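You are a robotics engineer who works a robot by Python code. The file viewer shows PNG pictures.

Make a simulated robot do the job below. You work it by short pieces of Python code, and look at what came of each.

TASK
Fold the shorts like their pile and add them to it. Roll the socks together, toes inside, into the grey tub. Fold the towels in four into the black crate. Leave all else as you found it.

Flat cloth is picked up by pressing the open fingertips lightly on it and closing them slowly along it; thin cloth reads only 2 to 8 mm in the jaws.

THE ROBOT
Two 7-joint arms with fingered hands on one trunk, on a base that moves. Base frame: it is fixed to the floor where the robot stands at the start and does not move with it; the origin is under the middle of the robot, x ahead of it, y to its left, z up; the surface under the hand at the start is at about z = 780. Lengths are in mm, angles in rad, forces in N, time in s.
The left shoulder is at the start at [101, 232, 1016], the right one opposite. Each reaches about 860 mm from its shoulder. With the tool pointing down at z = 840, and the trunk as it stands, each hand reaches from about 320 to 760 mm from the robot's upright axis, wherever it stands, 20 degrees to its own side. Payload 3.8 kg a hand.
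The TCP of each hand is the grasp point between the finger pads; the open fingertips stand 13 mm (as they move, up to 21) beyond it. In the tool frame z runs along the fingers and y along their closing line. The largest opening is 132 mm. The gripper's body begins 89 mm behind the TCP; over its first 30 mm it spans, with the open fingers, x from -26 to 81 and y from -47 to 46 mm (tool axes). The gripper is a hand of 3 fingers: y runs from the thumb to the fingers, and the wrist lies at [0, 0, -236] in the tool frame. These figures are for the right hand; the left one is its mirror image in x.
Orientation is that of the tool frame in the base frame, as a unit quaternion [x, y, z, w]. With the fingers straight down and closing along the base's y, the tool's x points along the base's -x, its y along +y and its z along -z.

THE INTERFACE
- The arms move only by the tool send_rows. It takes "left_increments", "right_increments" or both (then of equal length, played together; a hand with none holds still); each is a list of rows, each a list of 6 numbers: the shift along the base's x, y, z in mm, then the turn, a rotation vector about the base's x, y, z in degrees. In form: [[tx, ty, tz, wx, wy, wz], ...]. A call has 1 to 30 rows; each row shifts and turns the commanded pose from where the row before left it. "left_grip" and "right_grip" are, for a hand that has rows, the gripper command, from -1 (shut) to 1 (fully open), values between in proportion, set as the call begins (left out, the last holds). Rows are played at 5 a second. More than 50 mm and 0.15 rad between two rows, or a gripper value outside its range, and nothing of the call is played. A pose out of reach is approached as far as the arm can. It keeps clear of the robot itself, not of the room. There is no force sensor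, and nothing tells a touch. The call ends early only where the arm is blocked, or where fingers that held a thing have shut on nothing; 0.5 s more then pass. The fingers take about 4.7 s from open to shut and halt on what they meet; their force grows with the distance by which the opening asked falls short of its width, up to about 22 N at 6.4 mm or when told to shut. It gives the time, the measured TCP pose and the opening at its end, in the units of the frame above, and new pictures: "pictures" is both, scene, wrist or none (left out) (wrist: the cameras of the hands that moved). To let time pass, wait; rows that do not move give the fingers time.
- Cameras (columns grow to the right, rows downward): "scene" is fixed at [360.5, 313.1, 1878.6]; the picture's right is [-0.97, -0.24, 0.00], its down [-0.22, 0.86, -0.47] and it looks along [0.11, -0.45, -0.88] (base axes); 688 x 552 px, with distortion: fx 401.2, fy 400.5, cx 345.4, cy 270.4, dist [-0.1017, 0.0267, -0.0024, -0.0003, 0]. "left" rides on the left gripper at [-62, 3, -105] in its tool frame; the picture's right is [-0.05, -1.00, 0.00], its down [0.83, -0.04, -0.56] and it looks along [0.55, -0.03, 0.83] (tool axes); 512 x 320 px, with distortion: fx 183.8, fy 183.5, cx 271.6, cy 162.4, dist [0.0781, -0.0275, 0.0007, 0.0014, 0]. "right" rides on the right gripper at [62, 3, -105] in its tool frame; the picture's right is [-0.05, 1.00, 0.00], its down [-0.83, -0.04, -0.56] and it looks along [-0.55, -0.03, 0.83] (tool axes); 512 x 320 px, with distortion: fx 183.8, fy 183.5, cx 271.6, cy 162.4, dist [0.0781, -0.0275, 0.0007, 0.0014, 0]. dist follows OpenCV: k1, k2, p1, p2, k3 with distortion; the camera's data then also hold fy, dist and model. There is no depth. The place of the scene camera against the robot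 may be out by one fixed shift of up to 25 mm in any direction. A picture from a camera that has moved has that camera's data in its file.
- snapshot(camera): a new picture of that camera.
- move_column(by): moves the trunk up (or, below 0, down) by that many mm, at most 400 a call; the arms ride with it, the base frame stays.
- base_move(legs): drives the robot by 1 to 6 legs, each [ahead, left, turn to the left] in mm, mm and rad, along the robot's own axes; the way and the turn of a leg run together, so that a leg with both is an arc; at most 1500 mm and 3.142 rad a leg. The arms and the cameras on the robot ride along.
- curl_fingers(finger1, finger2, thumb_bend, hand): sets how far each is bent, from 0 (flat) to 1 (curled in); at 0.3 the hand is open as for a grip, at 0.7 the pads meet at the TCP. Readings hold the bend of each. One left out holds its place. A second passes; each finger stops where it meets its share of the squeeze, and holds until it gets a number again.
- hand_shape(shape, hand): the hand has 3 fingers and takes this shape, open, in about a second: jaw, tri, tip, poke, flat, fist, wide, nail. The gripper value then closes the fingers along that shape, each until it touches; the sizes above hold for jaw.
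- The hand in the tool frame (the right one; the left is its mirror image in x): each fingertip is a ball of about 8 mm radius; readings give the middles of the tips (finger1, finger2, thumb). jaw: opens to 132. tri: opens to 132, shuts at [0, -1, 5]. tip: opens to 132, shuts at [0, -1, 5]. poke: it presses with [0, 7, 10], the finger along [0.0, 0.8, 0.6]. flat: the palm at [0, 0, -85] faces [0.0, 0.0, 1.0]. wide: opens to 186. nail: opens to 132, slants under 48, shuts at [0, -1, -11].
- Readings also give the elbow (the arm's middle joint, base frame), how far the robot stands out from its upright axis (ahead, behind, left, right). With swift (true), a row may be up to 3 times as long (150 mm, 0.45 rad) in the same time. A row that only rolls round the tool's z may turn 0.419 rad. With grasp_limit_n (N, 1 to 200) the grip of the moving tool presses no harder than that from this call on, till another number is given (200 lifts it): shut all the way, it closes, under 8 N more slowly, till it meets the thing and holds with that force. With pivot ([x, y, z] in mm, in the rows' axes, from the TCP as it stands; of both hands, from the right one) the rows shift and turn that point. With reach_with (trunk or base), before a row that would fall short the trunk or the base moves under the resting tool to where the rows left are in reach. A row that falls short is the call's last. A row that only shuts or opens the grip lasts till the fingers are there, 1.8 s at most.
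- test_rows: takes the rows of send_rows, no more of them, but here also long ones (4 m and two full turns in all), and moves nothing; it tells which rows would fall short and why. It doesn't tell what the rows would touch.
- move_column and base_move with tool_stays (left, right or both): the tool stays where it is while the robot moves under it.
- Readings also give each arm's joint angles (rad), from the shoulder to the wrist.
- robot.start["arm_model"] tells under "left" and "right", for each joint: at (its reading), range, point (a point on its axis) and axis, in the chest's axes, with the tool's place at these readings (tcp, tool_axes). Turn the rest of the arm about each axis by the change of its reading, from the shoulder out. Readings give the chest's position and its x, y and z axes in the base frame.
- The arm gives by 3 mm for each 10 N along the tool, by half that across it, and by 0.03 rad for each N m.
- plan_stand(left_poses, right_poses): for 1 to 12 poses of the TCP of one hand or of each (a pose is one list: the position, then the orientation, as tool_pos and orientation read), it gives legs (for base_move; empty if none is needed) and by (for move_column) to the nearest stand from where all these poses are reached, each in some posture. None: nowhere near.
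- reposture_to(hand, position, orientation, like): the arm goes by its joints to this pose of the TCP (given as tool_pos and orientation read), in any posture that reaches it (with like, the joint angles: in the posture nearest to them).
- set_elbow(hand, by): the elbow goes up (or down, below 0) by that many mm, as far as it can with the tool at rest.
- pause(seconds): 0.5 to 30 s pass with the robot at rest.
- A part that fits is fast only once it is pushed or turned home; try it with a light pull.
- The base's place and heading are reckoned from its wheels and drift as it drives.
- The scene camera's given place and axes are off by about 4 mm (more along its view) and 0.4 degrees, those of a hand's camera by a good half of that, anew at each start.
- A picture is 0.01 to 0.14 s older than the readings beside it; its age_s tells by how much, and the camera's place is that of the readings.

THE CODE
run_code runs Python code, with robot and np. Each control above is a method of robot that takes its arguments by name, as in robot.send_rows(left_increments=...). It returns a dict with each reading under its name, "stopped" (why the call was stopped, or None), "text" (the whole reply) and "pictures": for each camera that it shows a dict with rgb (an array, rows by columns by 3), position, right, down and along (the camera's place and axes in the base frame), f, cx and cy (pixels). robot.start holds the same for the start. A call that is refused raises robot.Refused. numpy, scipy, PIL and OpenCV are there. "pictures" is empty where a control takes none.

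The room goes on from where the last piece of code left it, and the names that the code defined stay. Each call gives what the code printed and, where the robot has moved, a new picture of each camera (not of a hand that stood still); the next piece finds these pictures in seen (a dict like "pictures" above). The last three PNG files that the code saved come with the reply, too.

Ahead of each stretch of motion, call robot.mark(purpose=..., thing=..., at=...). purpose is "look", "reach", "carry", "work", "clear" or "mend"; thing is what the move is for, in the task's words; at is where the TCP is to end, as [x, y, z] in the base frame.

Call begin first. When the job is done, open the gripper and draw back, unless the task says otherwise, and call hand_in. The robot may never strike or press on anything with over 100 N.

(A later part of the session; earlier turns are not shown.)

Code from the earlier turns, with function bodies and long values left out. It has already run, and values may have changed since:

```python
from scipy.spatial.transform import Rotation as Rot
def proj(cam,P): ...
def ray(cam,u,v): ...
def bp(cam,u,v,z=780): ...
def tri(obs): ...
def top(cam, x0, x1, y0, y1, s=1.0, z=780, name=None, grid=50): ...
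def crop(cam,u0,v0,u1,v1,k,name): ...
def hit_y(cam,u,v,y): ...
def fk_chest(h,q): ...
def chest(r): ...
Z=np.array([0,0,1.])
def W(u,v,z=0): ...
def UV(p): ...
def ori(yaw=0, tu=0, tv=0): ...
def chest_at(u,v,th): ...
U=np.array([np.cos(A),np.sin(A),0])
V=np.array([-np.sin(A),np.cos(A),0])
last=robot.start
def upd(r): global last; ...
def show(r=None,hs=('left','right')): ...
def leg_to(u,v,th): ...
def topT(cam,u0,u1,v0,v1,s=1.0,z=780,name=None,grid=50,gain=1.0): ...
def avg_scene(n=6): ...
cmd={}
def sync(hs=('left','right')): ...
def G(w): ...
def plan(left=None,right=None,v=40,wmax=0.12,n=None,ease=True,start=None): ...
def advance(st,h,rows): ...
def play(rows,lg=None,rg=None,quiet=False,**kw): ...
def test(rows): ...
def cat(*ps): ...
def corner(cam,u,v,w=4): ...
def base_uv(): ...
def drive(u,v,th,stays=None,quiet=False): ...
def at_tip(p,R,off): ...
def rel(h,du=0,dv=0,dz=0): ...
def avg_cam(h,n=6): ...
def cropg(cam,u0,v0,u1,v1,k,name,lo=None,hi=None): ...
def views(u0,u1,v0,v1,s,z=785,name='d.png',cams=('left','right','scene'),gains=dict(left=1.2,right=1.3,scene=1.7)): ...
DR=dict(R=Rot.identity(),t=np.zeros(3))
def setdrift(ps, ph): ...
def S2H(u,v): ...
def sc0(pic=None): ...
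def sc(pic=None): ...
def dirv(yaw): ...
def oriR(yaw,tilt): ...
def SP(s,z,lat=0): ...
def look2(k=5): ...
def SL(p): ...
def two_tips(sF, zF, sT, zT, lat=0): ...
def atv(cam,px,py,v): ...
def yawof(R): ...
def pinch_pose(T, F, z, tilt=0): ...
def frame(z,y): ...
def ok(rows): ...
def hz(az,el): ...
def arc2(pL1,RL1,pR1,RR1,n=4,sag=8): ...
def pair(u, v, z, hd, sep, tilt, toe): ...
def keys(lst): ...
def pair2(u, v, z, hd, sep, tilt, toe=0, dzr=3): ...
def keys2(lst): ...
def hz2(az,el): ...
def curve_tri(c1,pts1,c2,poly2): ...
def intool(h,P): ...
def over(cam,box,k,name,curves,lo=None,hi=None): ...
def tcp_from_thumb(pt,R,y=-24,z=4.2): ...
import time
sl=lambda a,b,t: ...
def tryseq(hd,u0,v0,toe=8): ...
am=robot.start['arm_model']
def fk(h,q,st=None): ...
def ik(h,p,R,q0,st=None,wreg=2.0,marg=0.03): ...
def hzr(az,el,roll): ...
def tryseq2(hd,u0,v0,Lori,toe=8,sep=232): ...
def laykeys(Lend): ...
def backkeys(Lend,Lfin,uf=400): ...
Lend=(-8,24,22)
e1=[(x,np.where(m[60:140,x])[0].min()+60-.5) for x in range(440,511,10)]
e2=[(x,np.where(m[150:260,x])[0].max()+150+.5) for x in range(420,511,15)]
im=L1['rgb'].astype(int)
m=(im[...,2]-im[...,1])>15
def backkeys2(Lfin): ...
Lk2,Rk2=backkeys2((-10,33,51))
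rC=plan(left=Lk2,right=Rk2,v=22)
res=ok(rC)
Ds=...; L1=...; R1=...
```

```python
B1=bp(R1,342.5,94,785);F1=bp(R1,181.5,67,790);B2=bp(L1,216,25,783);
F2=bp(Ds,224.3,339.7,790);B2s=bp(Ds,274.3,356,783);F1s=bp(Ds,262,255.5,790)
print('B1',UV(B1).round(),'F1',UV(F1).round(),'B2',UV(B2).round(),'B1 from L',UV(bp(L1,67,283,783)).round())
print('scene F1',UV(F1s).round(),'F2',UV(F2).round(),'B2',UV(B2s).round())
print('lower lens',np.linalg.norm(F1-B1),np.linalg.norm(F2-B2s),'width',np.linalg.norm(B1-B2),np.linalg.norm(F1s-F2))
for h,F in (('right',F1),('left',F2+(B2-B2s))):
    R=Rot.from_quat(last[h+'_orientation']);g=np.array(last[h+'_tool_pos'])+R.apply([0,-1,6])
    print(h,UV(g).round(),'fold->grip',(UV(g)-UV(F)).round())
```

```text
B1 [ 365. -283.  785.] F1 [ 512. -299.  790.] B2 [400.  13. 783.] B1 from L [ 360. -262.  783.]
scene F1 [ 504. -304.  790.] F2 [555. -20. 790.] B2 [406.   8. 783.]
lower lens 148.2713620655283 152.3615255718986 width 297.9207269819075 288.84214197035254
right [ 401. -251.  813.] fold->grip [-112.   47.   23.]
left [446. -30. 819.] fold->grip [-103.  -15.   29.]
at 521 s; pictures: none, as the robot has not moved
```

```python
eu=np.cos(np.radians(-9))*U+np.sin(np.radians(-9))*V;ev=np.cross(Z,eu)
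pL,RL=cmd['left'];pR,RR=cmd['right']
r1=plan(left=[(pL-5*eu+4*ev,RL)],right=[(pR-4*eu-4*ev-1*Z,RR)],n=2,ease=False)
st={'left':(pL-5*eu+4*ev,RL),'right':(pR-4*eu-4*ev-1*Z,RR)}
pL,RL=st['left'];pR,RR=st['right']
r2=plan(left=[(pL-2*eu+2*ev+2*Z,RL),(pL-28*eu+8*ev+5*Z,RL),(pL-60*eu+14*ev+25*Z,hzr(-10,36,40))],right=[(pR-2*eu-2*ev+2*Z,RR),(pR-28*eu-6*ev+5*Z,RR),(pR-60*eu-10*ev+25*Z,RR)],v=16,start=st)
r2={h:np.r_[np.zeros((3,6)),x] for h,x in r2.items()}
res=ok(cat(r1,r2));print(len(r2['left']),res)
if res=='ok':
    play(r1,quiet=True)
    robot.mark(purpose='clear',thing='towels',at=(pL-60*eu+14*ev+25*Z).tolist())
    r=play(r2,lg=26,rg=26);time.sleep(.3)
    Ds=avg_scene(6);L1=avg_cam('left',4);R1=avg_cam('right',4)
    cropg(Ds,210,220,360,380,6,'s0.png',lo=20,hi=180);cropg(R1,130,0,512,320,3,'r.png',lo=10,hi=220);cropg(L1,0,0,400,320,3,'l.png',lo=10,hi=220)
```

```text
9 ok
t=525.2 N=9 left uvz=[379.2  -1.4 846.7] err=[-0.5 -1.3 -0.3] [-0.1  0.1 -0.2] w=27.1 q=[ 2.8   0.76 -2.29  2.26 -2.29  1.21 -2.99] tips=[[-12.3, 21.0, 5.2], [12.2, 21.1, 4.8], [-0.6, -21.9, 3.9]]
t=525.2 N=9 right uvz=[ 331.5 -254.3  840.8] err=[ 0.9  0.5 -0.2] [-0.3  0.   0. ] w=27.5 q=[ 1.75  1.29 -0.99  2.1   1.12 -1.32 -2.14] tips=[[11.3, 21.1, 5.2], [-11.6, 21.0, 4.2], [0.2, -22.8, 3.9]]
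at 525 s; pictures: scene, right, left, s0.png, r.png, l.png
```

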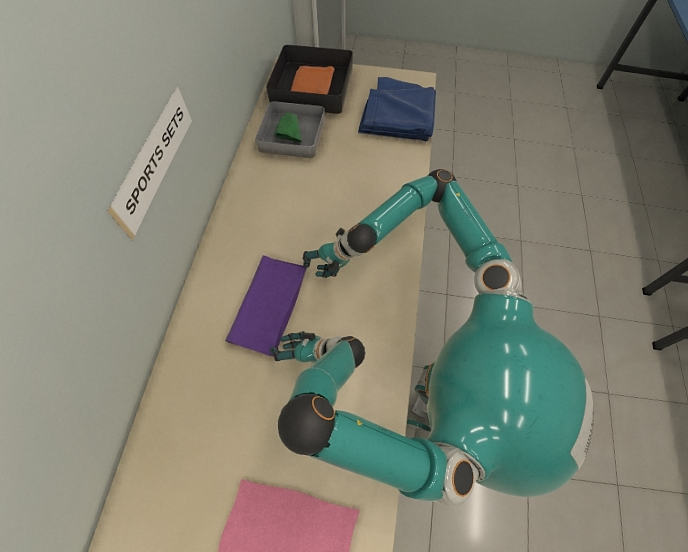

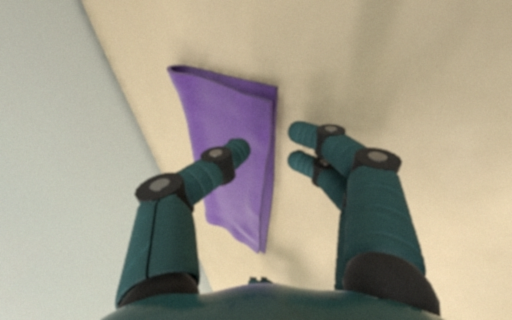

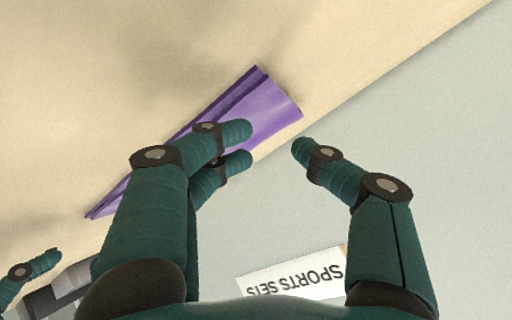

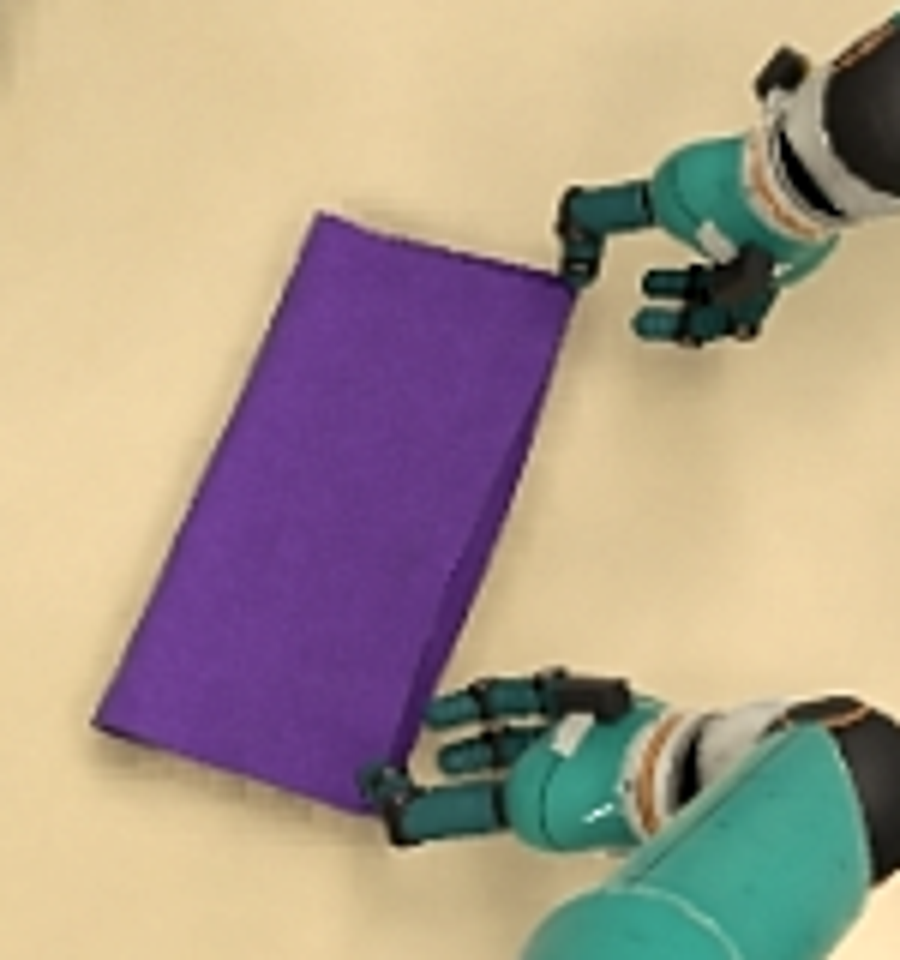

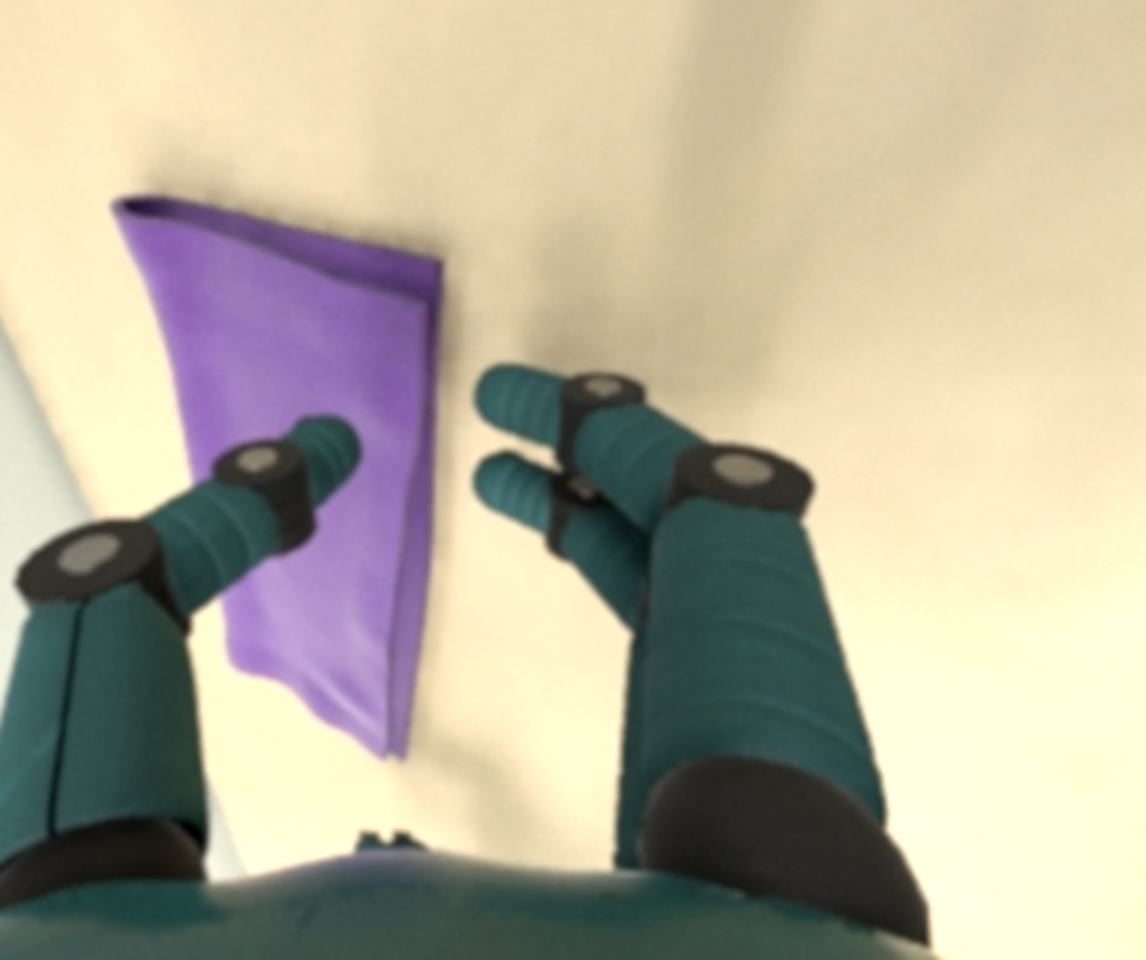

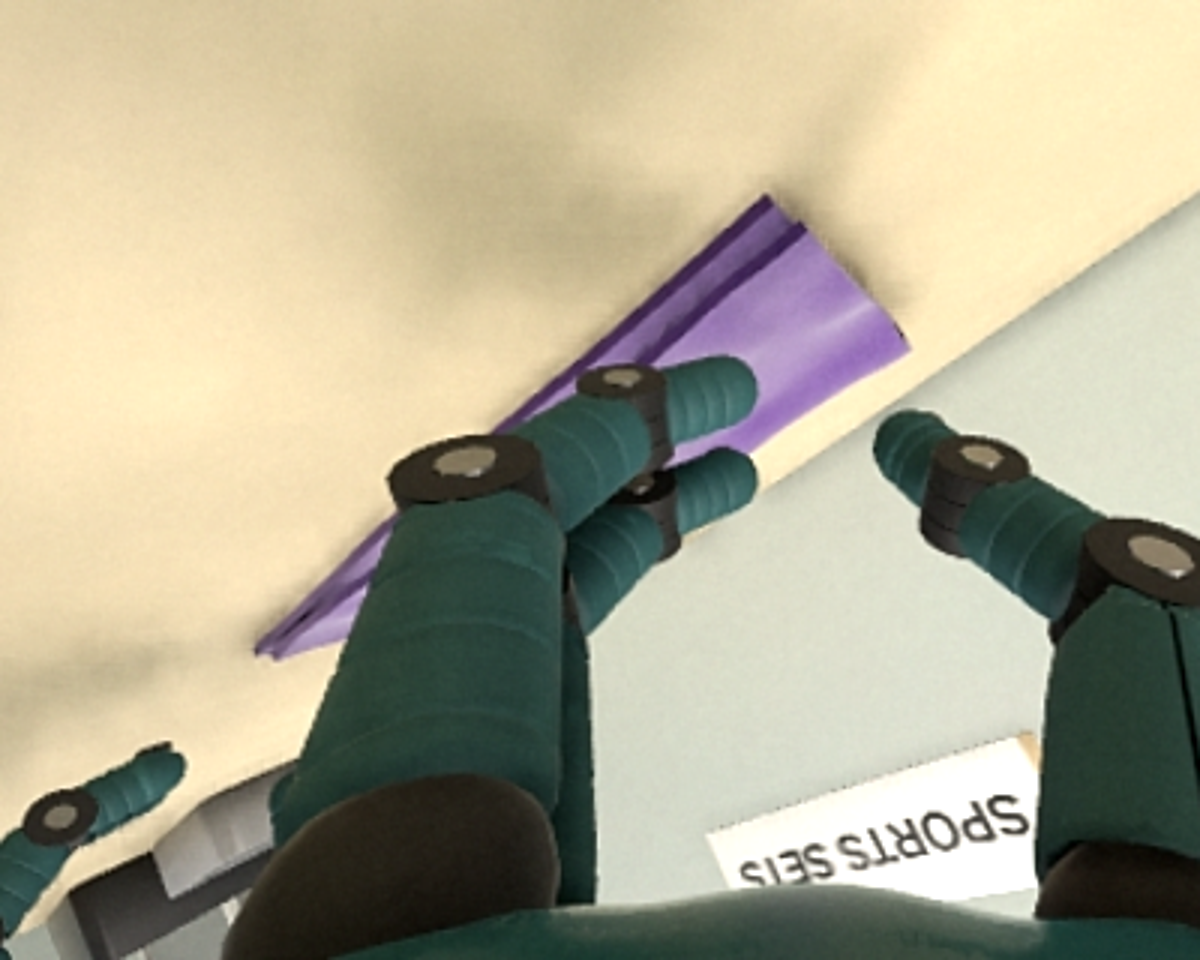

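```python
print(base_uv(),[ (k,last[k]) for k in last if 'stand' in k or 'ahead' in k or 'out' in k])
def pose(p,R): return list(map(float,p))+list(map(float,R.as_quat()))
for lean in (0,6,10):
    RLp=ori(-8,lean,0);RRp=ori(-8,lean+6,0)
    res=robot.plan_stand(left_poses=[pose(W(507,-161,793),RLp)],right_poses=[pose(W(418,-148,796),RRp)])
    print(lean,{k:v for k,v in res.items() if k in('legs','by')},res['text'][:300])
```

```text
(np.float64(-182.60034504784824), np.float64(74.61289425030208), np.float64(-17.419663051904273)) [("left joints allow a turn about the tool's z of", [0.175, -6.283]), ("right joints allow a turn about the tool's z of", [5.585, -0.873]), ('stands out', [620.0, 290.0, 340.0, 530.0])]
0 {'legs': [[225.0, -75.0, 0.0]], 'by': 100.0} legs: [[225.0, -75.0, 0.0]]
by: 100.0
6 {'legs': [[225.0, -75.0, 0.0]], 'by': 100.0} legs: [[225.0, -75.0, 0.0]]
by: 100.0
10 {'legs': [[225.0, -75.0, 0.0]], 'by': 100.0} legs: [[225.0, -75.0, 0.0]]
by: 100.0
at 525 s; pictures: scene
```

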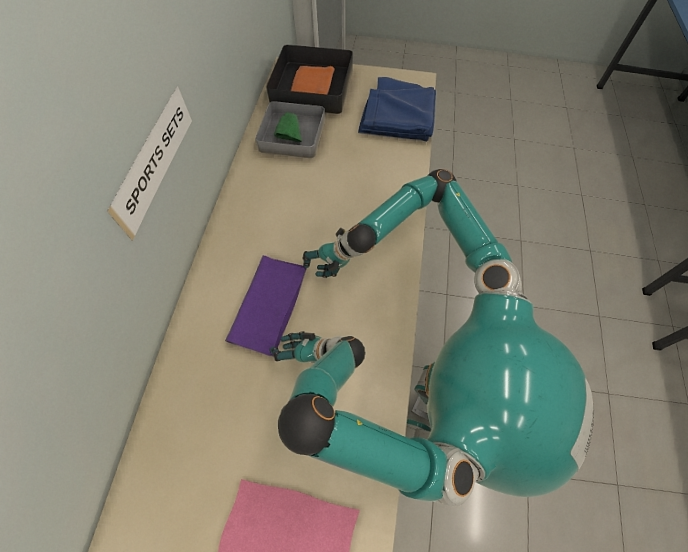

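```python
def st_at(u,v,th):
    u0,v0,t0=base_uv();dR=Rot.from_rotvec(np.radians(th-t0)*Z)
    c=dR.apply(np.array(last['chest position'])-W(u0,v0,0))+W(u,v,0)
    return {'chest position':c,'chest axes':dR.apply(np.array(last['chest axes']))}
qL0=np.array([2.2,0.9,-1.3,1.0,-1.1,1.6,-0.3]);qR0=np.array([2.2,0.9,-1.3,1.0,1.1,-1.6,0.3])
print(am['right']['range'],am['right']['at'])
for lean in (0,5):
  for th in (-5,-12,-20):
    for v in (-40,-90,-140,-190):
        s=st_at(-182,v,th)
        ql,el,erl=ik('left',W(507,-161,793),ori(-8,lean,0),qL0,s,wreg=.5)
        qr,er_,err=ik('right',W(418,-148,796),ori(-8,lean+7,0),qR0,s,wreg=.5)
        print(lean,th,v,'L',round(el,1),round(erl,3),ql[[3,5]].round(2),'R',round(er_,1),round(err,3),qr[[3,5]].round(2))
```

```text
[[-1.15192, 2.96706], [-0.40143, 2.56563], [-2.56563, 2.56563], [0.03491, 2.51327], [-2.86234, 2.86234], [-2.00713, 2.00713], [-3.00197, 3.00197]] [2.66669, 1.42785, -1.44862, 2.04343, 2.19667, -1.74481, -0.34016]
0 -5 -40 L 17.3 0.102 [0.19 1.47] R 0.0 0.0 [ 1.43 -1.62]
0 -5 -90 L 7.1 0.042 [0.19 1.54] R 0.0 0.0 [ 1.34 -1.59]
0 -5 -140 L 0.0 0.0 [0.43 1.55] R 0.0 0.0 [ 1.22 -1.59]
0 -5 -190 L 0.0 0.0 [0.73 1.53] R 0.0 0.0 [ 1.06 -1.59]
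0 -12 -40 L 4.3 0.025 [0.19 1.56] R 0.0 0.0 [ 1.24 -1.58]
0 -12 -90 L 0.0 0.0 [0.62 1.54] R 0.0 0.0 [ 1.14 -1.58]
0 -12 -140 L 0.0 0.0 [0.87 1.52] R 0.0 0.0 [ 1.   -1.58]
0 -12 -190 L 0.0 0.0 [1.02 1.52] R 0.0 0.0 [ 0.79 -1.57]
0 -20 -40 L 0.0 0.0 [0.76 1.53] R 0.0 0.0 [ 0.99 -1.57]
0 -20 -90 L 0.0 0.0 [0.99 1.51] R 0.0 0.0 [ 0.86 -1.57]
0 -20 -140 L 0.0 0.0 [1.14 1.51] R 0.0 0.0 [ 0.65 -1.55]
0 -20 -190 L 0.0 0.0 [1.26 1.5 ] R 2.2 0.013 [ 0.19 -1.5 ]
5 -5 -40 L 10.0 0.059 [0.19 1.44] R 0.0 0.0 [ 1.53 -1.54]
5 -5 -90 L 0.0 0.0 [0.32 1.49] R 0.0 0.0 [ 1.45 -1.53]
5 -5 -140 L 0.0 0.0 [0.74 1.46] R 0.0 0.0 [ 1.34 -1.54]
5 -5 -190 L 0.0 0.0 [0.93 1.45] R 0.0 0.0 [ 1.18 -1.55]
5 -12 -40 L 0.0 0.0 [0.5  1.48] R 0.0 0.0 [ 1.36 -1.51]
5 -12 -90 L 0.0 0.0 [0.84 1.46] R 0.0 0.0 [ 1.27 -1.52]
5 -12 -140 L 0.0 0.0 [1.03 1.45] R 0.0 0.0 [ 1.14 -1.53]
5 -12 -190 L 0.0 0.0 [1.17 1.45] R 0.0 0.0 [ 0.96 -1.52]
5 -20 -40 L 0.0 0.0 [0.93 1.46] R 0.0 0.0 [ 1.14 -1.5 ]
5 -20 -90 L 0.0 0.0 [1.13 1.45] R 0.0 0.0 [ 1.03 -1.5 ]
5 -20 -140 L 0.0 0.0 [1.27 1.45] R 0.0 0.0 [ 0.87 -1.5 ]
5 -20 -190 L 0.0 0.0 [1.37 1.44] R 0.0 0.0 [ 0.6  -1.48]
at 525 s; pictures: none, as the robot has not moved
```

```python
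DV=165
RLp=ori(-8,-3,0);RRp=ori(-8,8,0)
pL,RL=cmd['left'];pR,RR=cmd['right']
Lk=[(W(385,0,885),hz(-15,55)),(W(420,5,915),ori(-140,18,-5)),(W(470,8,915),ori(-75,5,0)),(W(512,-161+DV,890),RLp)]
Rk=[(W(330,-245,875),oriR(75,-28)),(W(340,-200,905),oriR(45,-12)),(W(365,-120,910),ori(15,8,0)),(W(408,-148+DV,890),RRp)]
rH=plan(left=Lk,right=Rk,v=45,wmax=.145)
print(len(rH['left']),ok(rH))
rD=plan(left=[(W(507,-161+DV,793),RLp)],right=[(W(418,-148+DV,796),RRp)],start={'left':Lk[-1],'right':Rk[-1]},n=4)
def coarse(rows,k=2):
    out={}
    for h,x in rows.items():
        o=[]
        for i in range(0,len(x),k):
            R=Rot.identity()
            for r_ in x[i:i+k]: R=Rot.from_rotvec(np.radians(r_[3:]))*R
            o.append(np.r_[x[i:i+k,:3].sum(0),np.degrees(R.as_rotvec())])
        out[h]=np.array(o)
    return out
print(test(coarse(cat(rH,rD)))['text'][:600])
```

```text
30 ok
every row is in reach
left fingertips at the last pose, as now bent (base frame): [[778.0, 65.0, 787.0], [754.0, 66.0, 788.0], [763.0, 22.0, 789.0]]
right fingertips at the last pose, as now bent (base frame): [[666.0, 73.0, 789.0], [690.0, 72.0, 793.0], [676.0, 30.0, 791.0]]
at 525 s; pictures: scene
```

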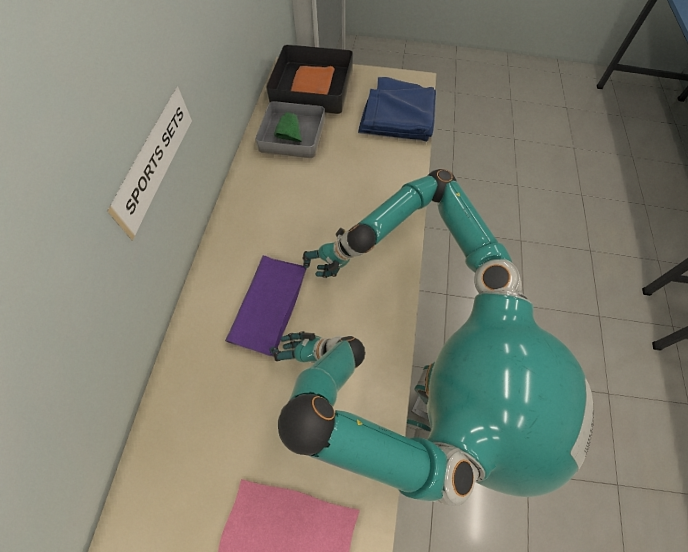

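```python
robot.mark(purpose='reach',thing='towels',at=W(507,-161,793).tolist())
r=play(rH,lg=40,rg=40)
if not r['stopped']:
    u0,v0,t0=base_uv()
    r=drive(u0,v0-DV,t0)
    Ds=avg_scene(6);L1=avg_cam('left',4);R1=avg_cam('right',4)
    cropg(R1,0,0,512,320,2,'r.png',lo=10,hi=220);cropg(L1,0,0,512,320,2,'l.png',lo=10,hi=220)
```

```text
t=531.7 N=30 left uvz=[511.3   2.5 889.8] err=[-0.7 -1.5 -0.2] [ 0.2 -0.  -0.1] w=40.5 q=[ 2.42  0.61 -1.93  0.57 -0.92  1.62 -1.01] tips=[[-11.4, 28.1, 4.5], [11.9, 28.3, 5.1], [0.4, -29.3, 3.8]]
t=531.7 N=30 right uvz=[408.3  16.3 889.9] err=[ 0.3 -0.7 -0.1] [-0.2  0.3  0.2] w=40.7 q=[ 2.31  0.32 -1.22  0.97  1.54 -1.66 -0.58] tips=[[12.0, 28.7, 4.3], [-12.0, 28.0, 5.7], [0.2, -28.9, 4.0]]
t 534.0 stopped None base [-183.2  -91.9  -17.4] chest z 1005.8
   left [ 510.3 -162.3  890. ] 40.5 [ 2.42  0.61 -1.93  0.56 -0.92  1.62 -1.01]
   right [ 407.3 -148.4  889.5] 40.7 [ 2.31  0.32 -1.22  0.97  1.54 -1.66 -0.58]
at 534 s; pictures: scene, right, left, r.png, l.png
```

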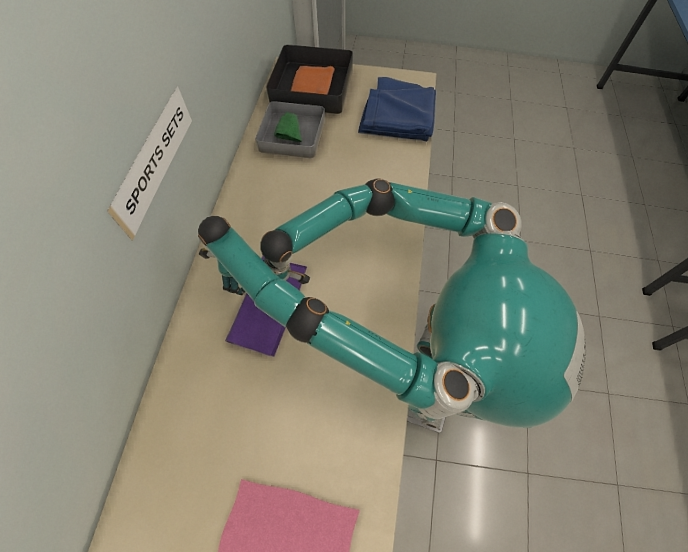

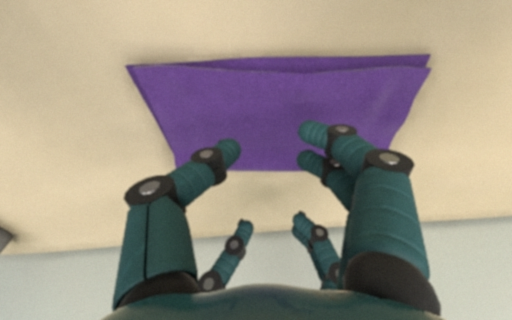

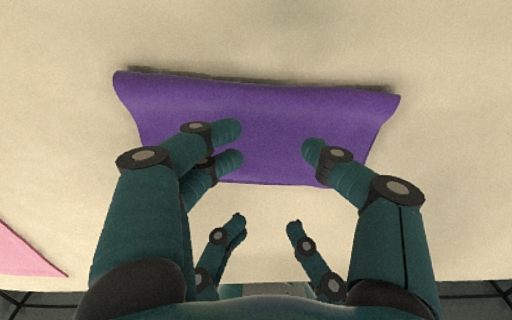

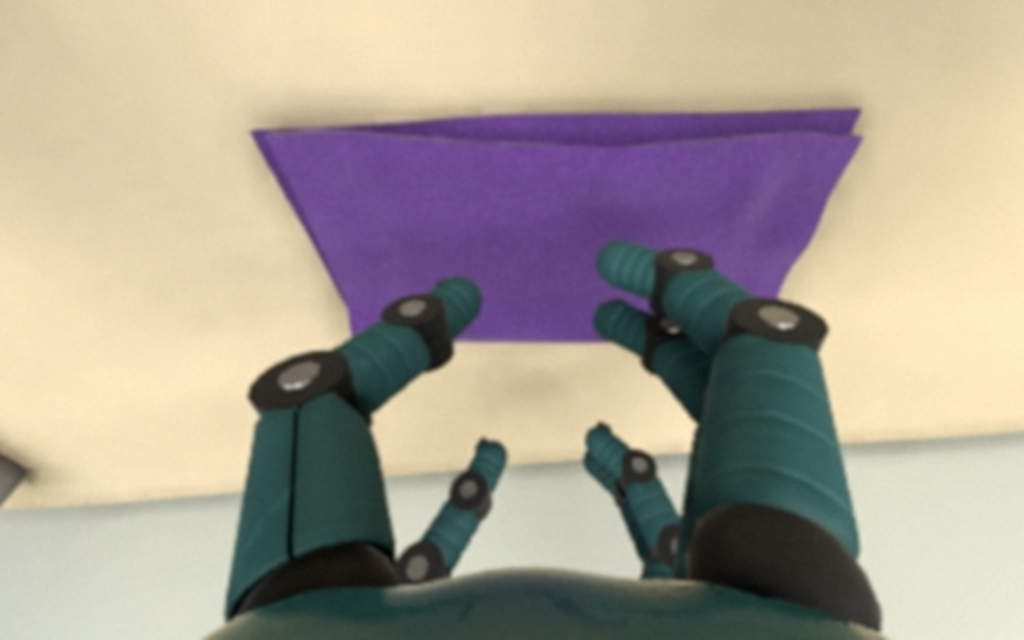

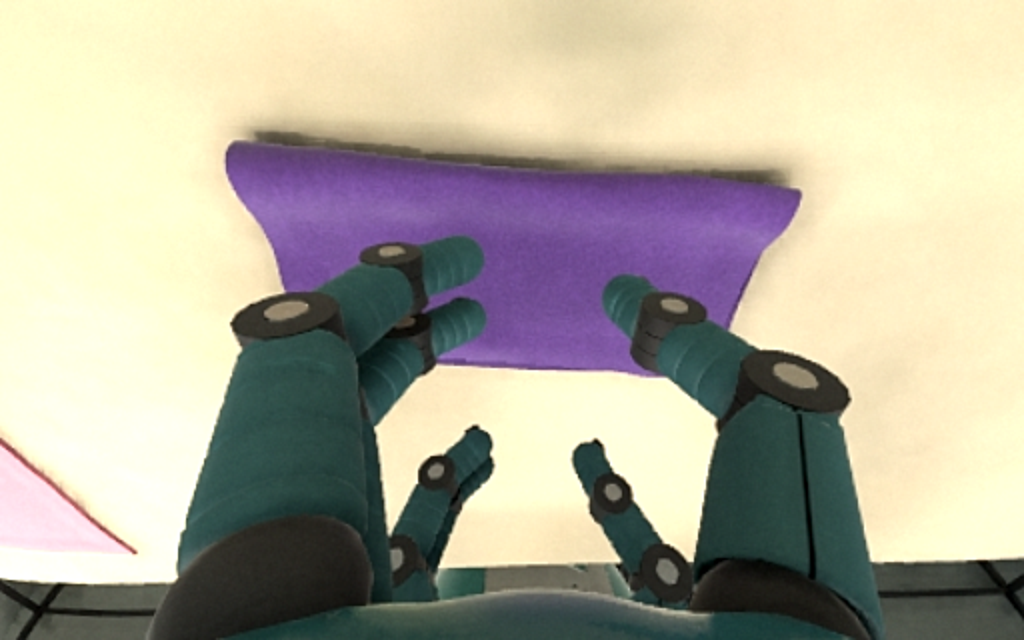

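```python
a=[UV(bp(R1,*p,z)) for p,z in [((125.5,65.3),785),((430.5,54.3),785),((132,67),790),((430.5,69),790),((283,72),790),((283,57),785)]]
b=[UV(bp(L1,*p,z)) for p,z in [((114,73),793),((400.5,96),793),((265,85),790)]]
print(np.round(a));print(np.round(b))
M1=(a[0]+a[1])/2;M2=(b[0]+b[1])/2;print(M1,M2,np.degrees(np.arctan2(M2[1]-M1[1],M2[0]-M1[0])),np.linalg.norm(a[0]-a[1]),np.linalg.norm(b[0]-b[1]))
print('fold from R',UV(bp(R1,270,170.5,797)).round(),'near edge from L',UV(bp(L1,270,184,785)).round())
```

```text
[[ 358. -277.  785.]
 [ 404.    6.  785.]
 [ 360. -269.  790.]
 [ 416.    8.  790.]
 [ 389. -131.  790.]
 [ 377. -129.  785.]]
[[ 551.  -15.  793.]
 [ 504. -295.  793.]
 [ 528. -157.  790.]]
[ 380.89 -135.29  785.  ] [ 527.38 -154.91  793.  ] -7.625735142814846 286.9139245963652 284.07051109000435
fold from R [ 511. -168.  797.] near edge from L [ 384. -149.  785.]
at 534 s; pictures: none, as the robot has not moved
```

```python
RLp=ori(-7.6,-3,0);RRp=ori(-7.6,7,0)
rD=plan(left=[(W(500,-160,815),RLp),(W(499,-160,793.2),RLp)],right=[(W(414,-148.7,818),RRp),(W(414.5,-148.7,796.7),RRp)],v=22)
rD={h:np.r_[x,np.zeros((1,6))] for h,x in rD.items()}
res=ok(rD);print(len(rD['left']),res)
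if res=='ok':
    r=play(rD)
```

```text
7 ok
t=535.9 N=7 left uvz=[ 498.5 -160.3  794.7] err=[-0.5 -0.3  1.5] [-0.1 -0.1  0. ] w=40.5 q=[ 2.32  0.69 -1.94  0.85 -0.98  1.39 -0.88] tips=[[-12.2, 26.4, 5.0], [11.9, 28.3, 5.1], [0.4, -29.3, 3.8]]
t=535.9 N=7 right uvz=[ 414.5 -148.5  799. ] err=[0.  0.2 2.3] [-0.1 -0.4 -0.2] w=41.1 q=[ 2.17  0.29 -1.25  0.98  1.44 -1.54 -0.58] tips=[[12.0, 28.7, 4.3], [-12.0, 28.0, 5.7], [0.2, -28.9, 4.0]]
at 536 s; pictures: scene, right, left
```

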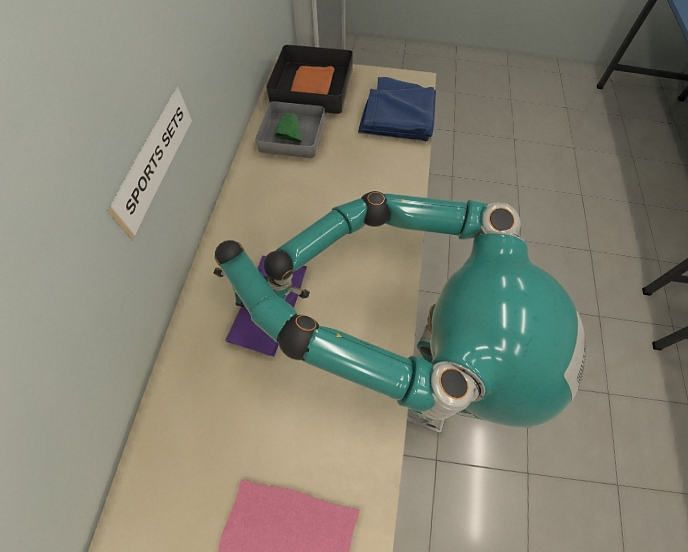

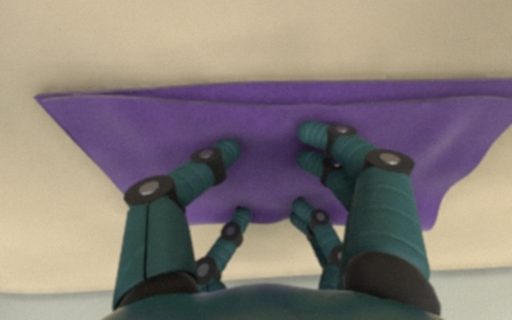

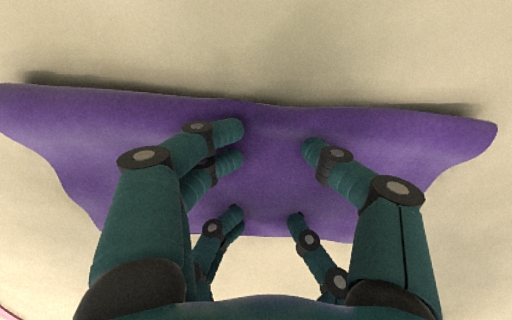

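```python
rows={'left':np.zeros((11,6)),'right':np.zeros((11,6))}
rows['left'][0,2]=-1.1;rows['right'][0,2]=-0.5
r=play(rows,lg=0,rg=0)
L1=avg_cam('left',3);R1=avg_cam('right',3)
cropg(R1,0,0,512,320,2,'r.png',lo=10,hi=200);cropg(L1,0,0,512,320,2,'l.png',lo=10,hi=200)
```

```text
t=538.6 N=11 left uvz=[ 498.2 -159.8  794.8] err=[-0.8  0.2  2.7] [-0.1 -0.1  0. ] w=4.8 q=[ 2.32  0.7  -1.94  0.85 -0.98  1.39 -0.88] tips=[[-11.6, 8.4, 5.3], [11.9, 6.3, 6.1], [0.4, -13.7, 4.0]]
t=538.6 N=11 right uvz=[ 414.8 -148.8  799.3] err=[ 0.3 -0.1  3.1] [-0.1 -0.1 -0.2] w=6.6 q=[ 2.17  0.28 -1.25  0.97  1.45 -1.55 -0.58] tips=[[12.1, 10.3, 4.6], [-11.4, 8.8, 5.1], [0.6, -12.2, 4.2]]
at 539 s; pictures: scene, right, left, r.png, l.png
```

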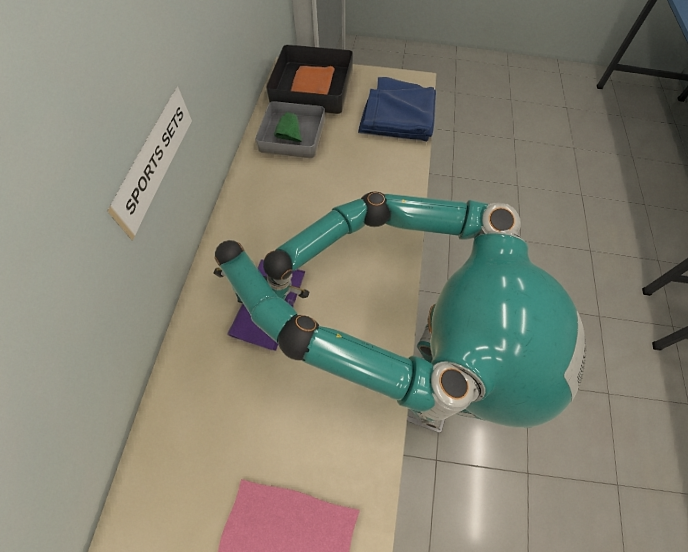

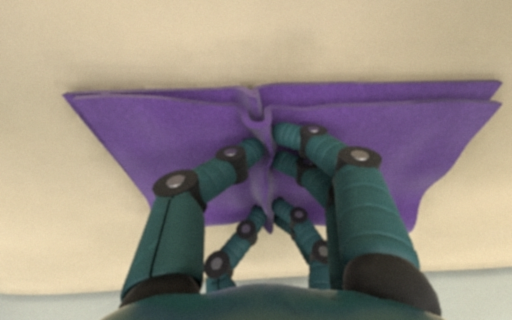

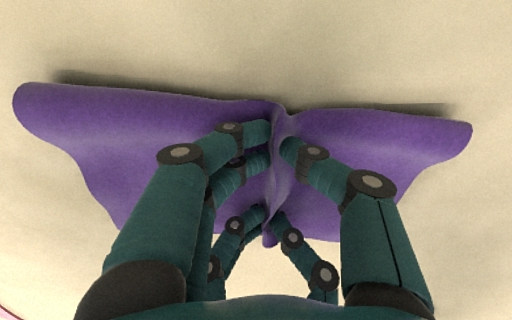

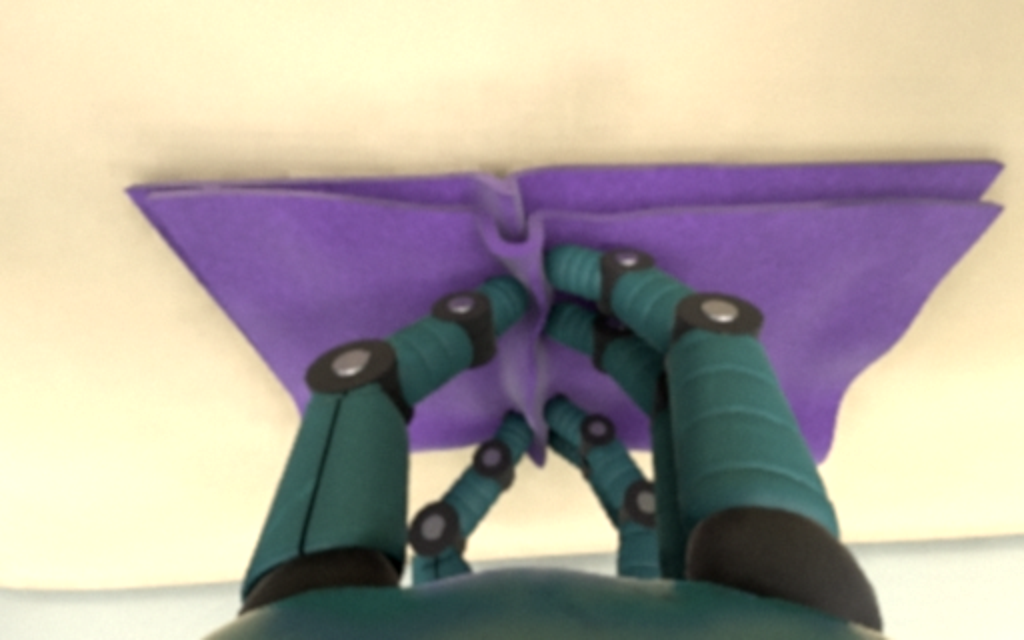

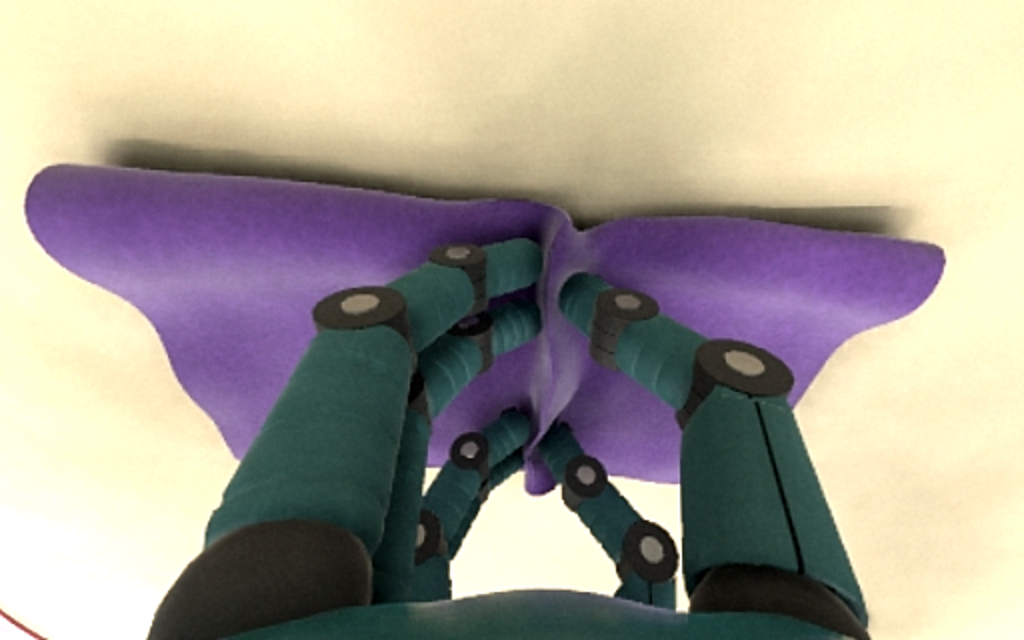

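```python
def pair3(u,v,z,hd,sep,tilt,lL=5,lR=5,dzr=3):
    (pl,Rl),(pr,Rr)=pair2(u,v,z,hd,sep,tilt,0,dzr)
    return (pl,Rl*Rot.from_rotvec([0,np.radians(lL),0])),(pr,Rr*Rot.from_rotvec([0,-np.radians(lR),0]))
def keys3(lst):
    P=[pair3(*k) for k in lst];return dict(left=[p[0] for p in P],right=[p[1] for p in P])
a,b=pair3(456.7,-154.3,792,-97.6,85.3,0,3,7)
print(UV(a[0]),UV(b[0]),(a[1]*cmd['left'][1].inv()).magnitude(),(b[1]*cmd['right'][1].inv()).magnitude())
S=85.5
rL=plan(**keys3([(456.7,-154.3,830,-97.6,S,0,3,7),(455,-158,930,-94,S,-2,3,7)]),v=25)
rT=plan(**keys3([(456.7,-154.3,830,-97.6,S,0,3,7),(455,-158,930,-94,S,-2,3,7),(445,-215,1010,-62,S,-14,5,7),(435,-300,1045,-30,S,-30,6,6),(430,-348,1050,-17.4,S,-38,6,6)]),v=32,wmax=.12)
print(len(rT['left']),ok(rT))
```

```text
[ 498.98 -159.94  792.  ] [ 414.42 -148.66  795.  ] 0.006939397340647151 0.016183743468318024
19 ok
at 539 s; pictures: scene
```

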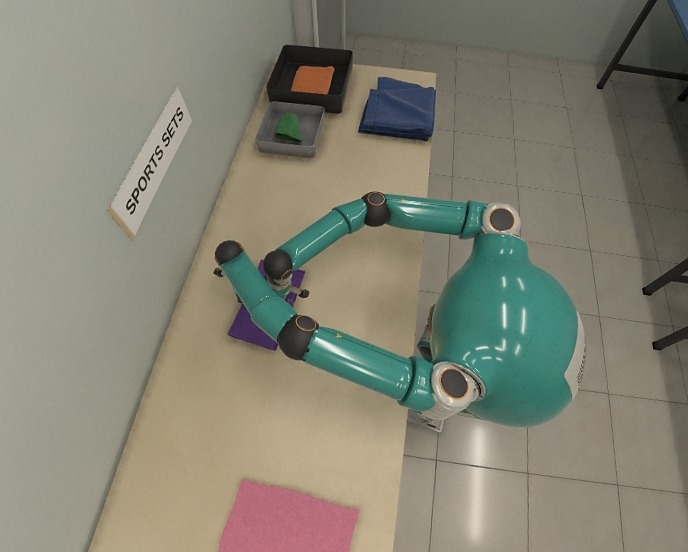

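```python
robot.mark(purpose='carry',thing='towels',at=W(450,-1116,830).tolist())
r=play(rT);time.sleep(1)
Ds=avg_scene(6);L1=avg_cam('left',3);R1=avg_cam('right',3)
cropg(R1,0,0,512,320,2,'r.png',lo=10,hi=220);cropg(L1,0,0,512,320,2,'l.png',lo=10,hi=220);cropg(Ds,220,160,380,300,6,'s0.png',lo=20,hi=180)
```

```text
t=543.0 N=19 left uvz=[ 441.5 -309.  1050.8] err=[-1.3 -1.8  0.8] [-0.6  0.2 -0.2] w=4.4 q=[ 2.76  0.74 -1.75  1.34 -1.46  1.18  1.16] tips=[[-12.2, 5.5, 4.3], [11.8, 5.9, 5.1], [-0.4, -12.7, 4.5]]
t=543.0 N=19 right uvz=[ 417.  -387.7 1053.9] err=[-0.2  1.1  0.9] [-0.3  0.1  0.3] w=5.5 q=[ 2.37  1.05 -1.16  1.56  1.38 -1.5  -2.13] tips=[[11.4, 8.7, 3.5], [-12.0, 7.4, 5.3], [0.1, -8.9, 2.5]]
at 544 s; pictures: scene, right, left, r.png, l.png, s0.png
```

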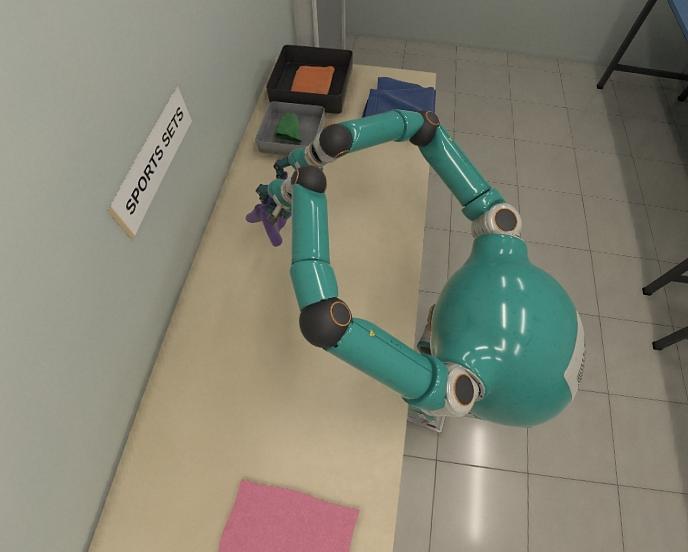

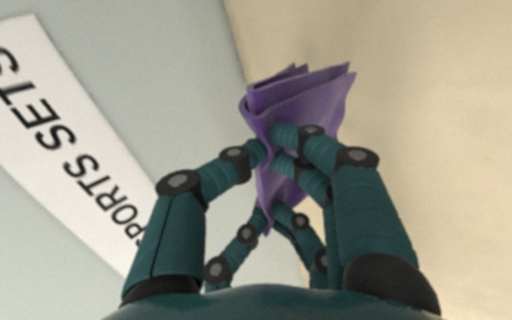

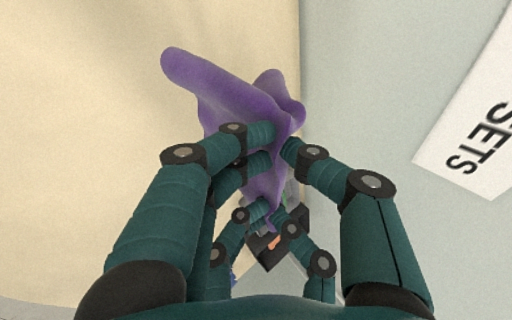

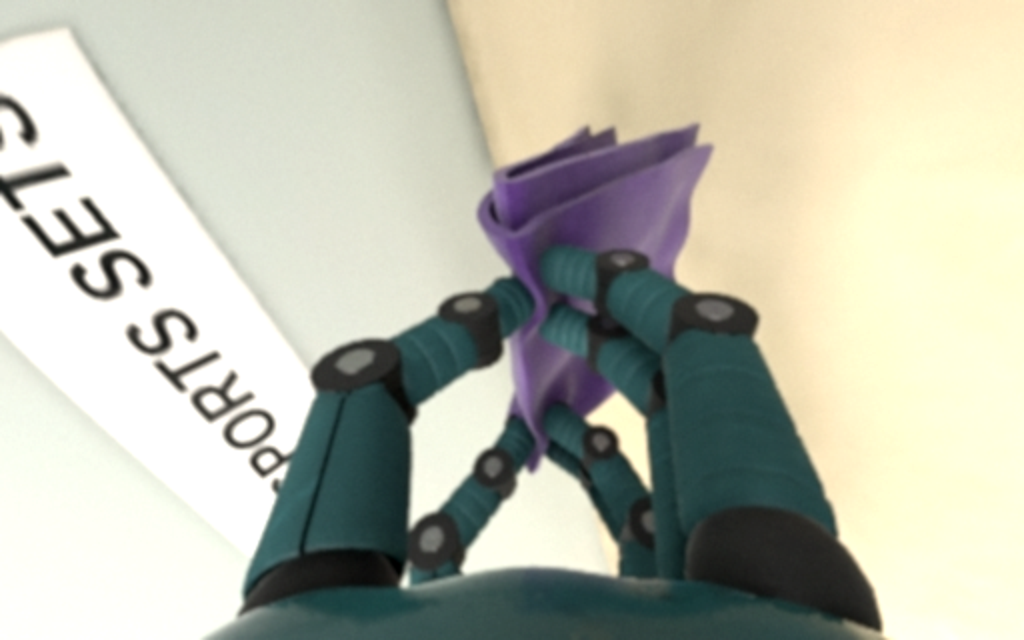

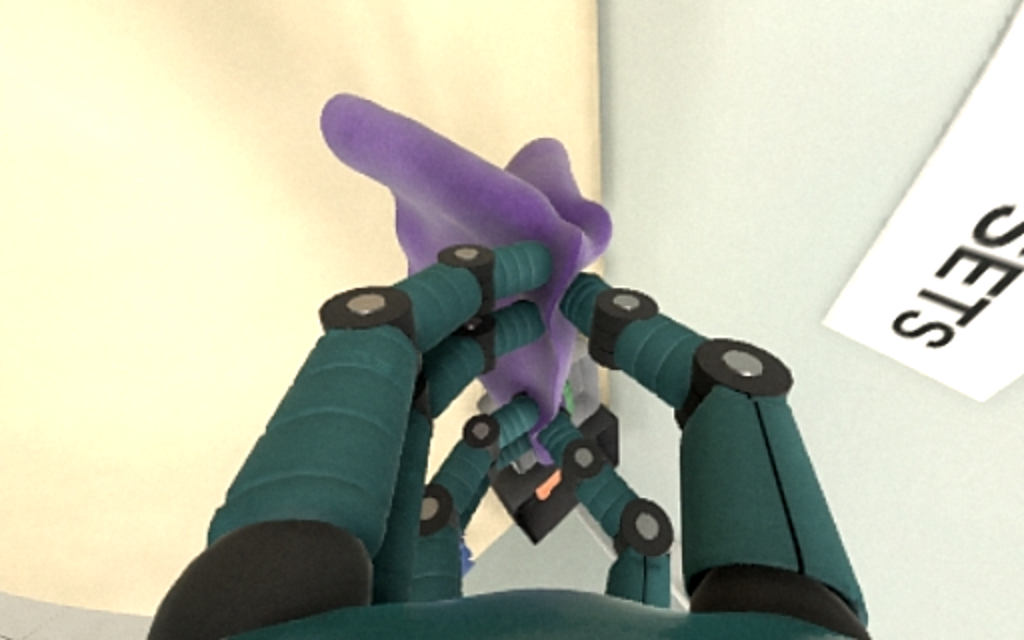

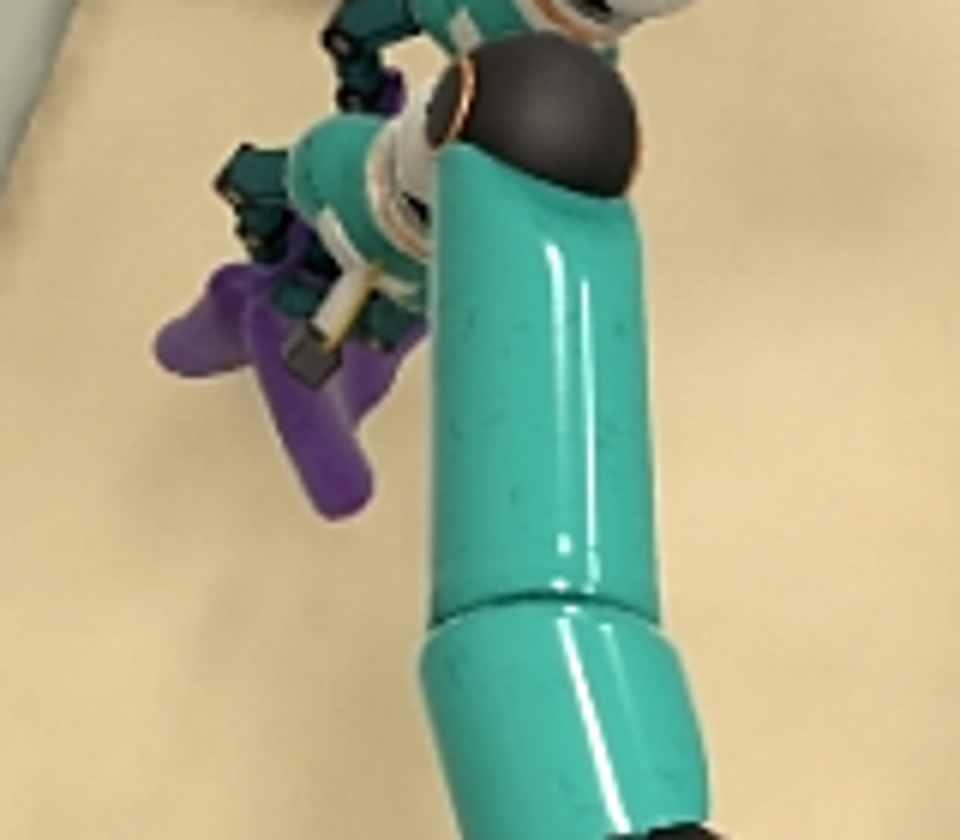

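```python
print(DR)
cropg(Ds,250,30,450,170,5,'s0.png',lo=10,hi=200)
for px in [(437,72),(425,300),(405,420),(394,550)]: print('edge',px,UV(bp(Ds,*px,780)).round())
```

```text
{'R': Rotation.from_matrix(array([[ 1.  ,  0.05,  0.  ],
                            [-0.05,  1.  ,  0.  ],
                            [ 0.  ,  0.  ,  1.  ]])), 't': array([21.89,  4.93,  0.  ])}
edge (437, 72) [  -52. -1301.   780.]
edge (425, 300) [ -10. -212.  780.]
edge (405, 420) [ 34. 140. 780.]
edge (394, 550) [ 43. 444. 780.]
at 544 s; pictures: s0.png
```

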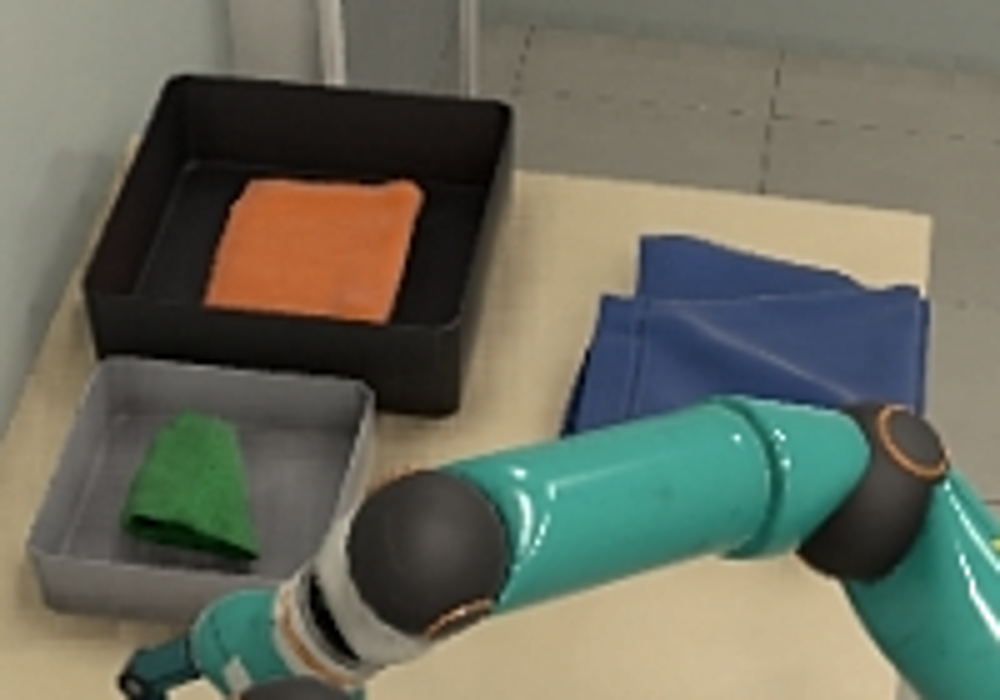

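```python
print([UV(bp(Ds,*p,868)).round()[:2] for p in [(283.5,44.7),(352,50),(341.5,95),(266,87)]])
print([UV(bp(Ds,*p,800)).round()[:2] for p in [(299,65.5),(333.5,66),(327,93.5),(290.5,90)]])
r=drive(-222,-1005,-4)
time.sleep(1)
Ds=avg_scene(6);L1=avg_cam('left',3);R1=avg_cam('right',3)
cropg(R1,0,0,512,320,2,'r.png',lo=0,hi=200);cropg(L1,0,0,512,320,2,'l.png',lo=0,hi=200);cropg(Ds,250,0,450,160,5,'s0.png',lo=10,hi=200)
```

```text
[array([  612., -1288.]), array([  319., -1279.]), array([ 330., -986.]), array([  626., -1005.])]
[array([  545., -1248.]), array([  396., -1259.]), array([  400., -1075.]), array([  552., -1083.])]
t 552.8 stopped None base [ -230.6 -1023.3    -5.3] chest z 1005.3
   left [  424.8 -1107.2  1050.6] 4.2 [ 2.76  0.74 -1.75  1.35 -1.46  1.18  1.16]
   right [  417.6 -1188.8  1053.9] 5.5 [ 2.37  1.05 -1.16  1.56  1.38 -1.5  -2.13]
at 554 s; pictures: scene, right, left, r.png, l.png, s0.png
```

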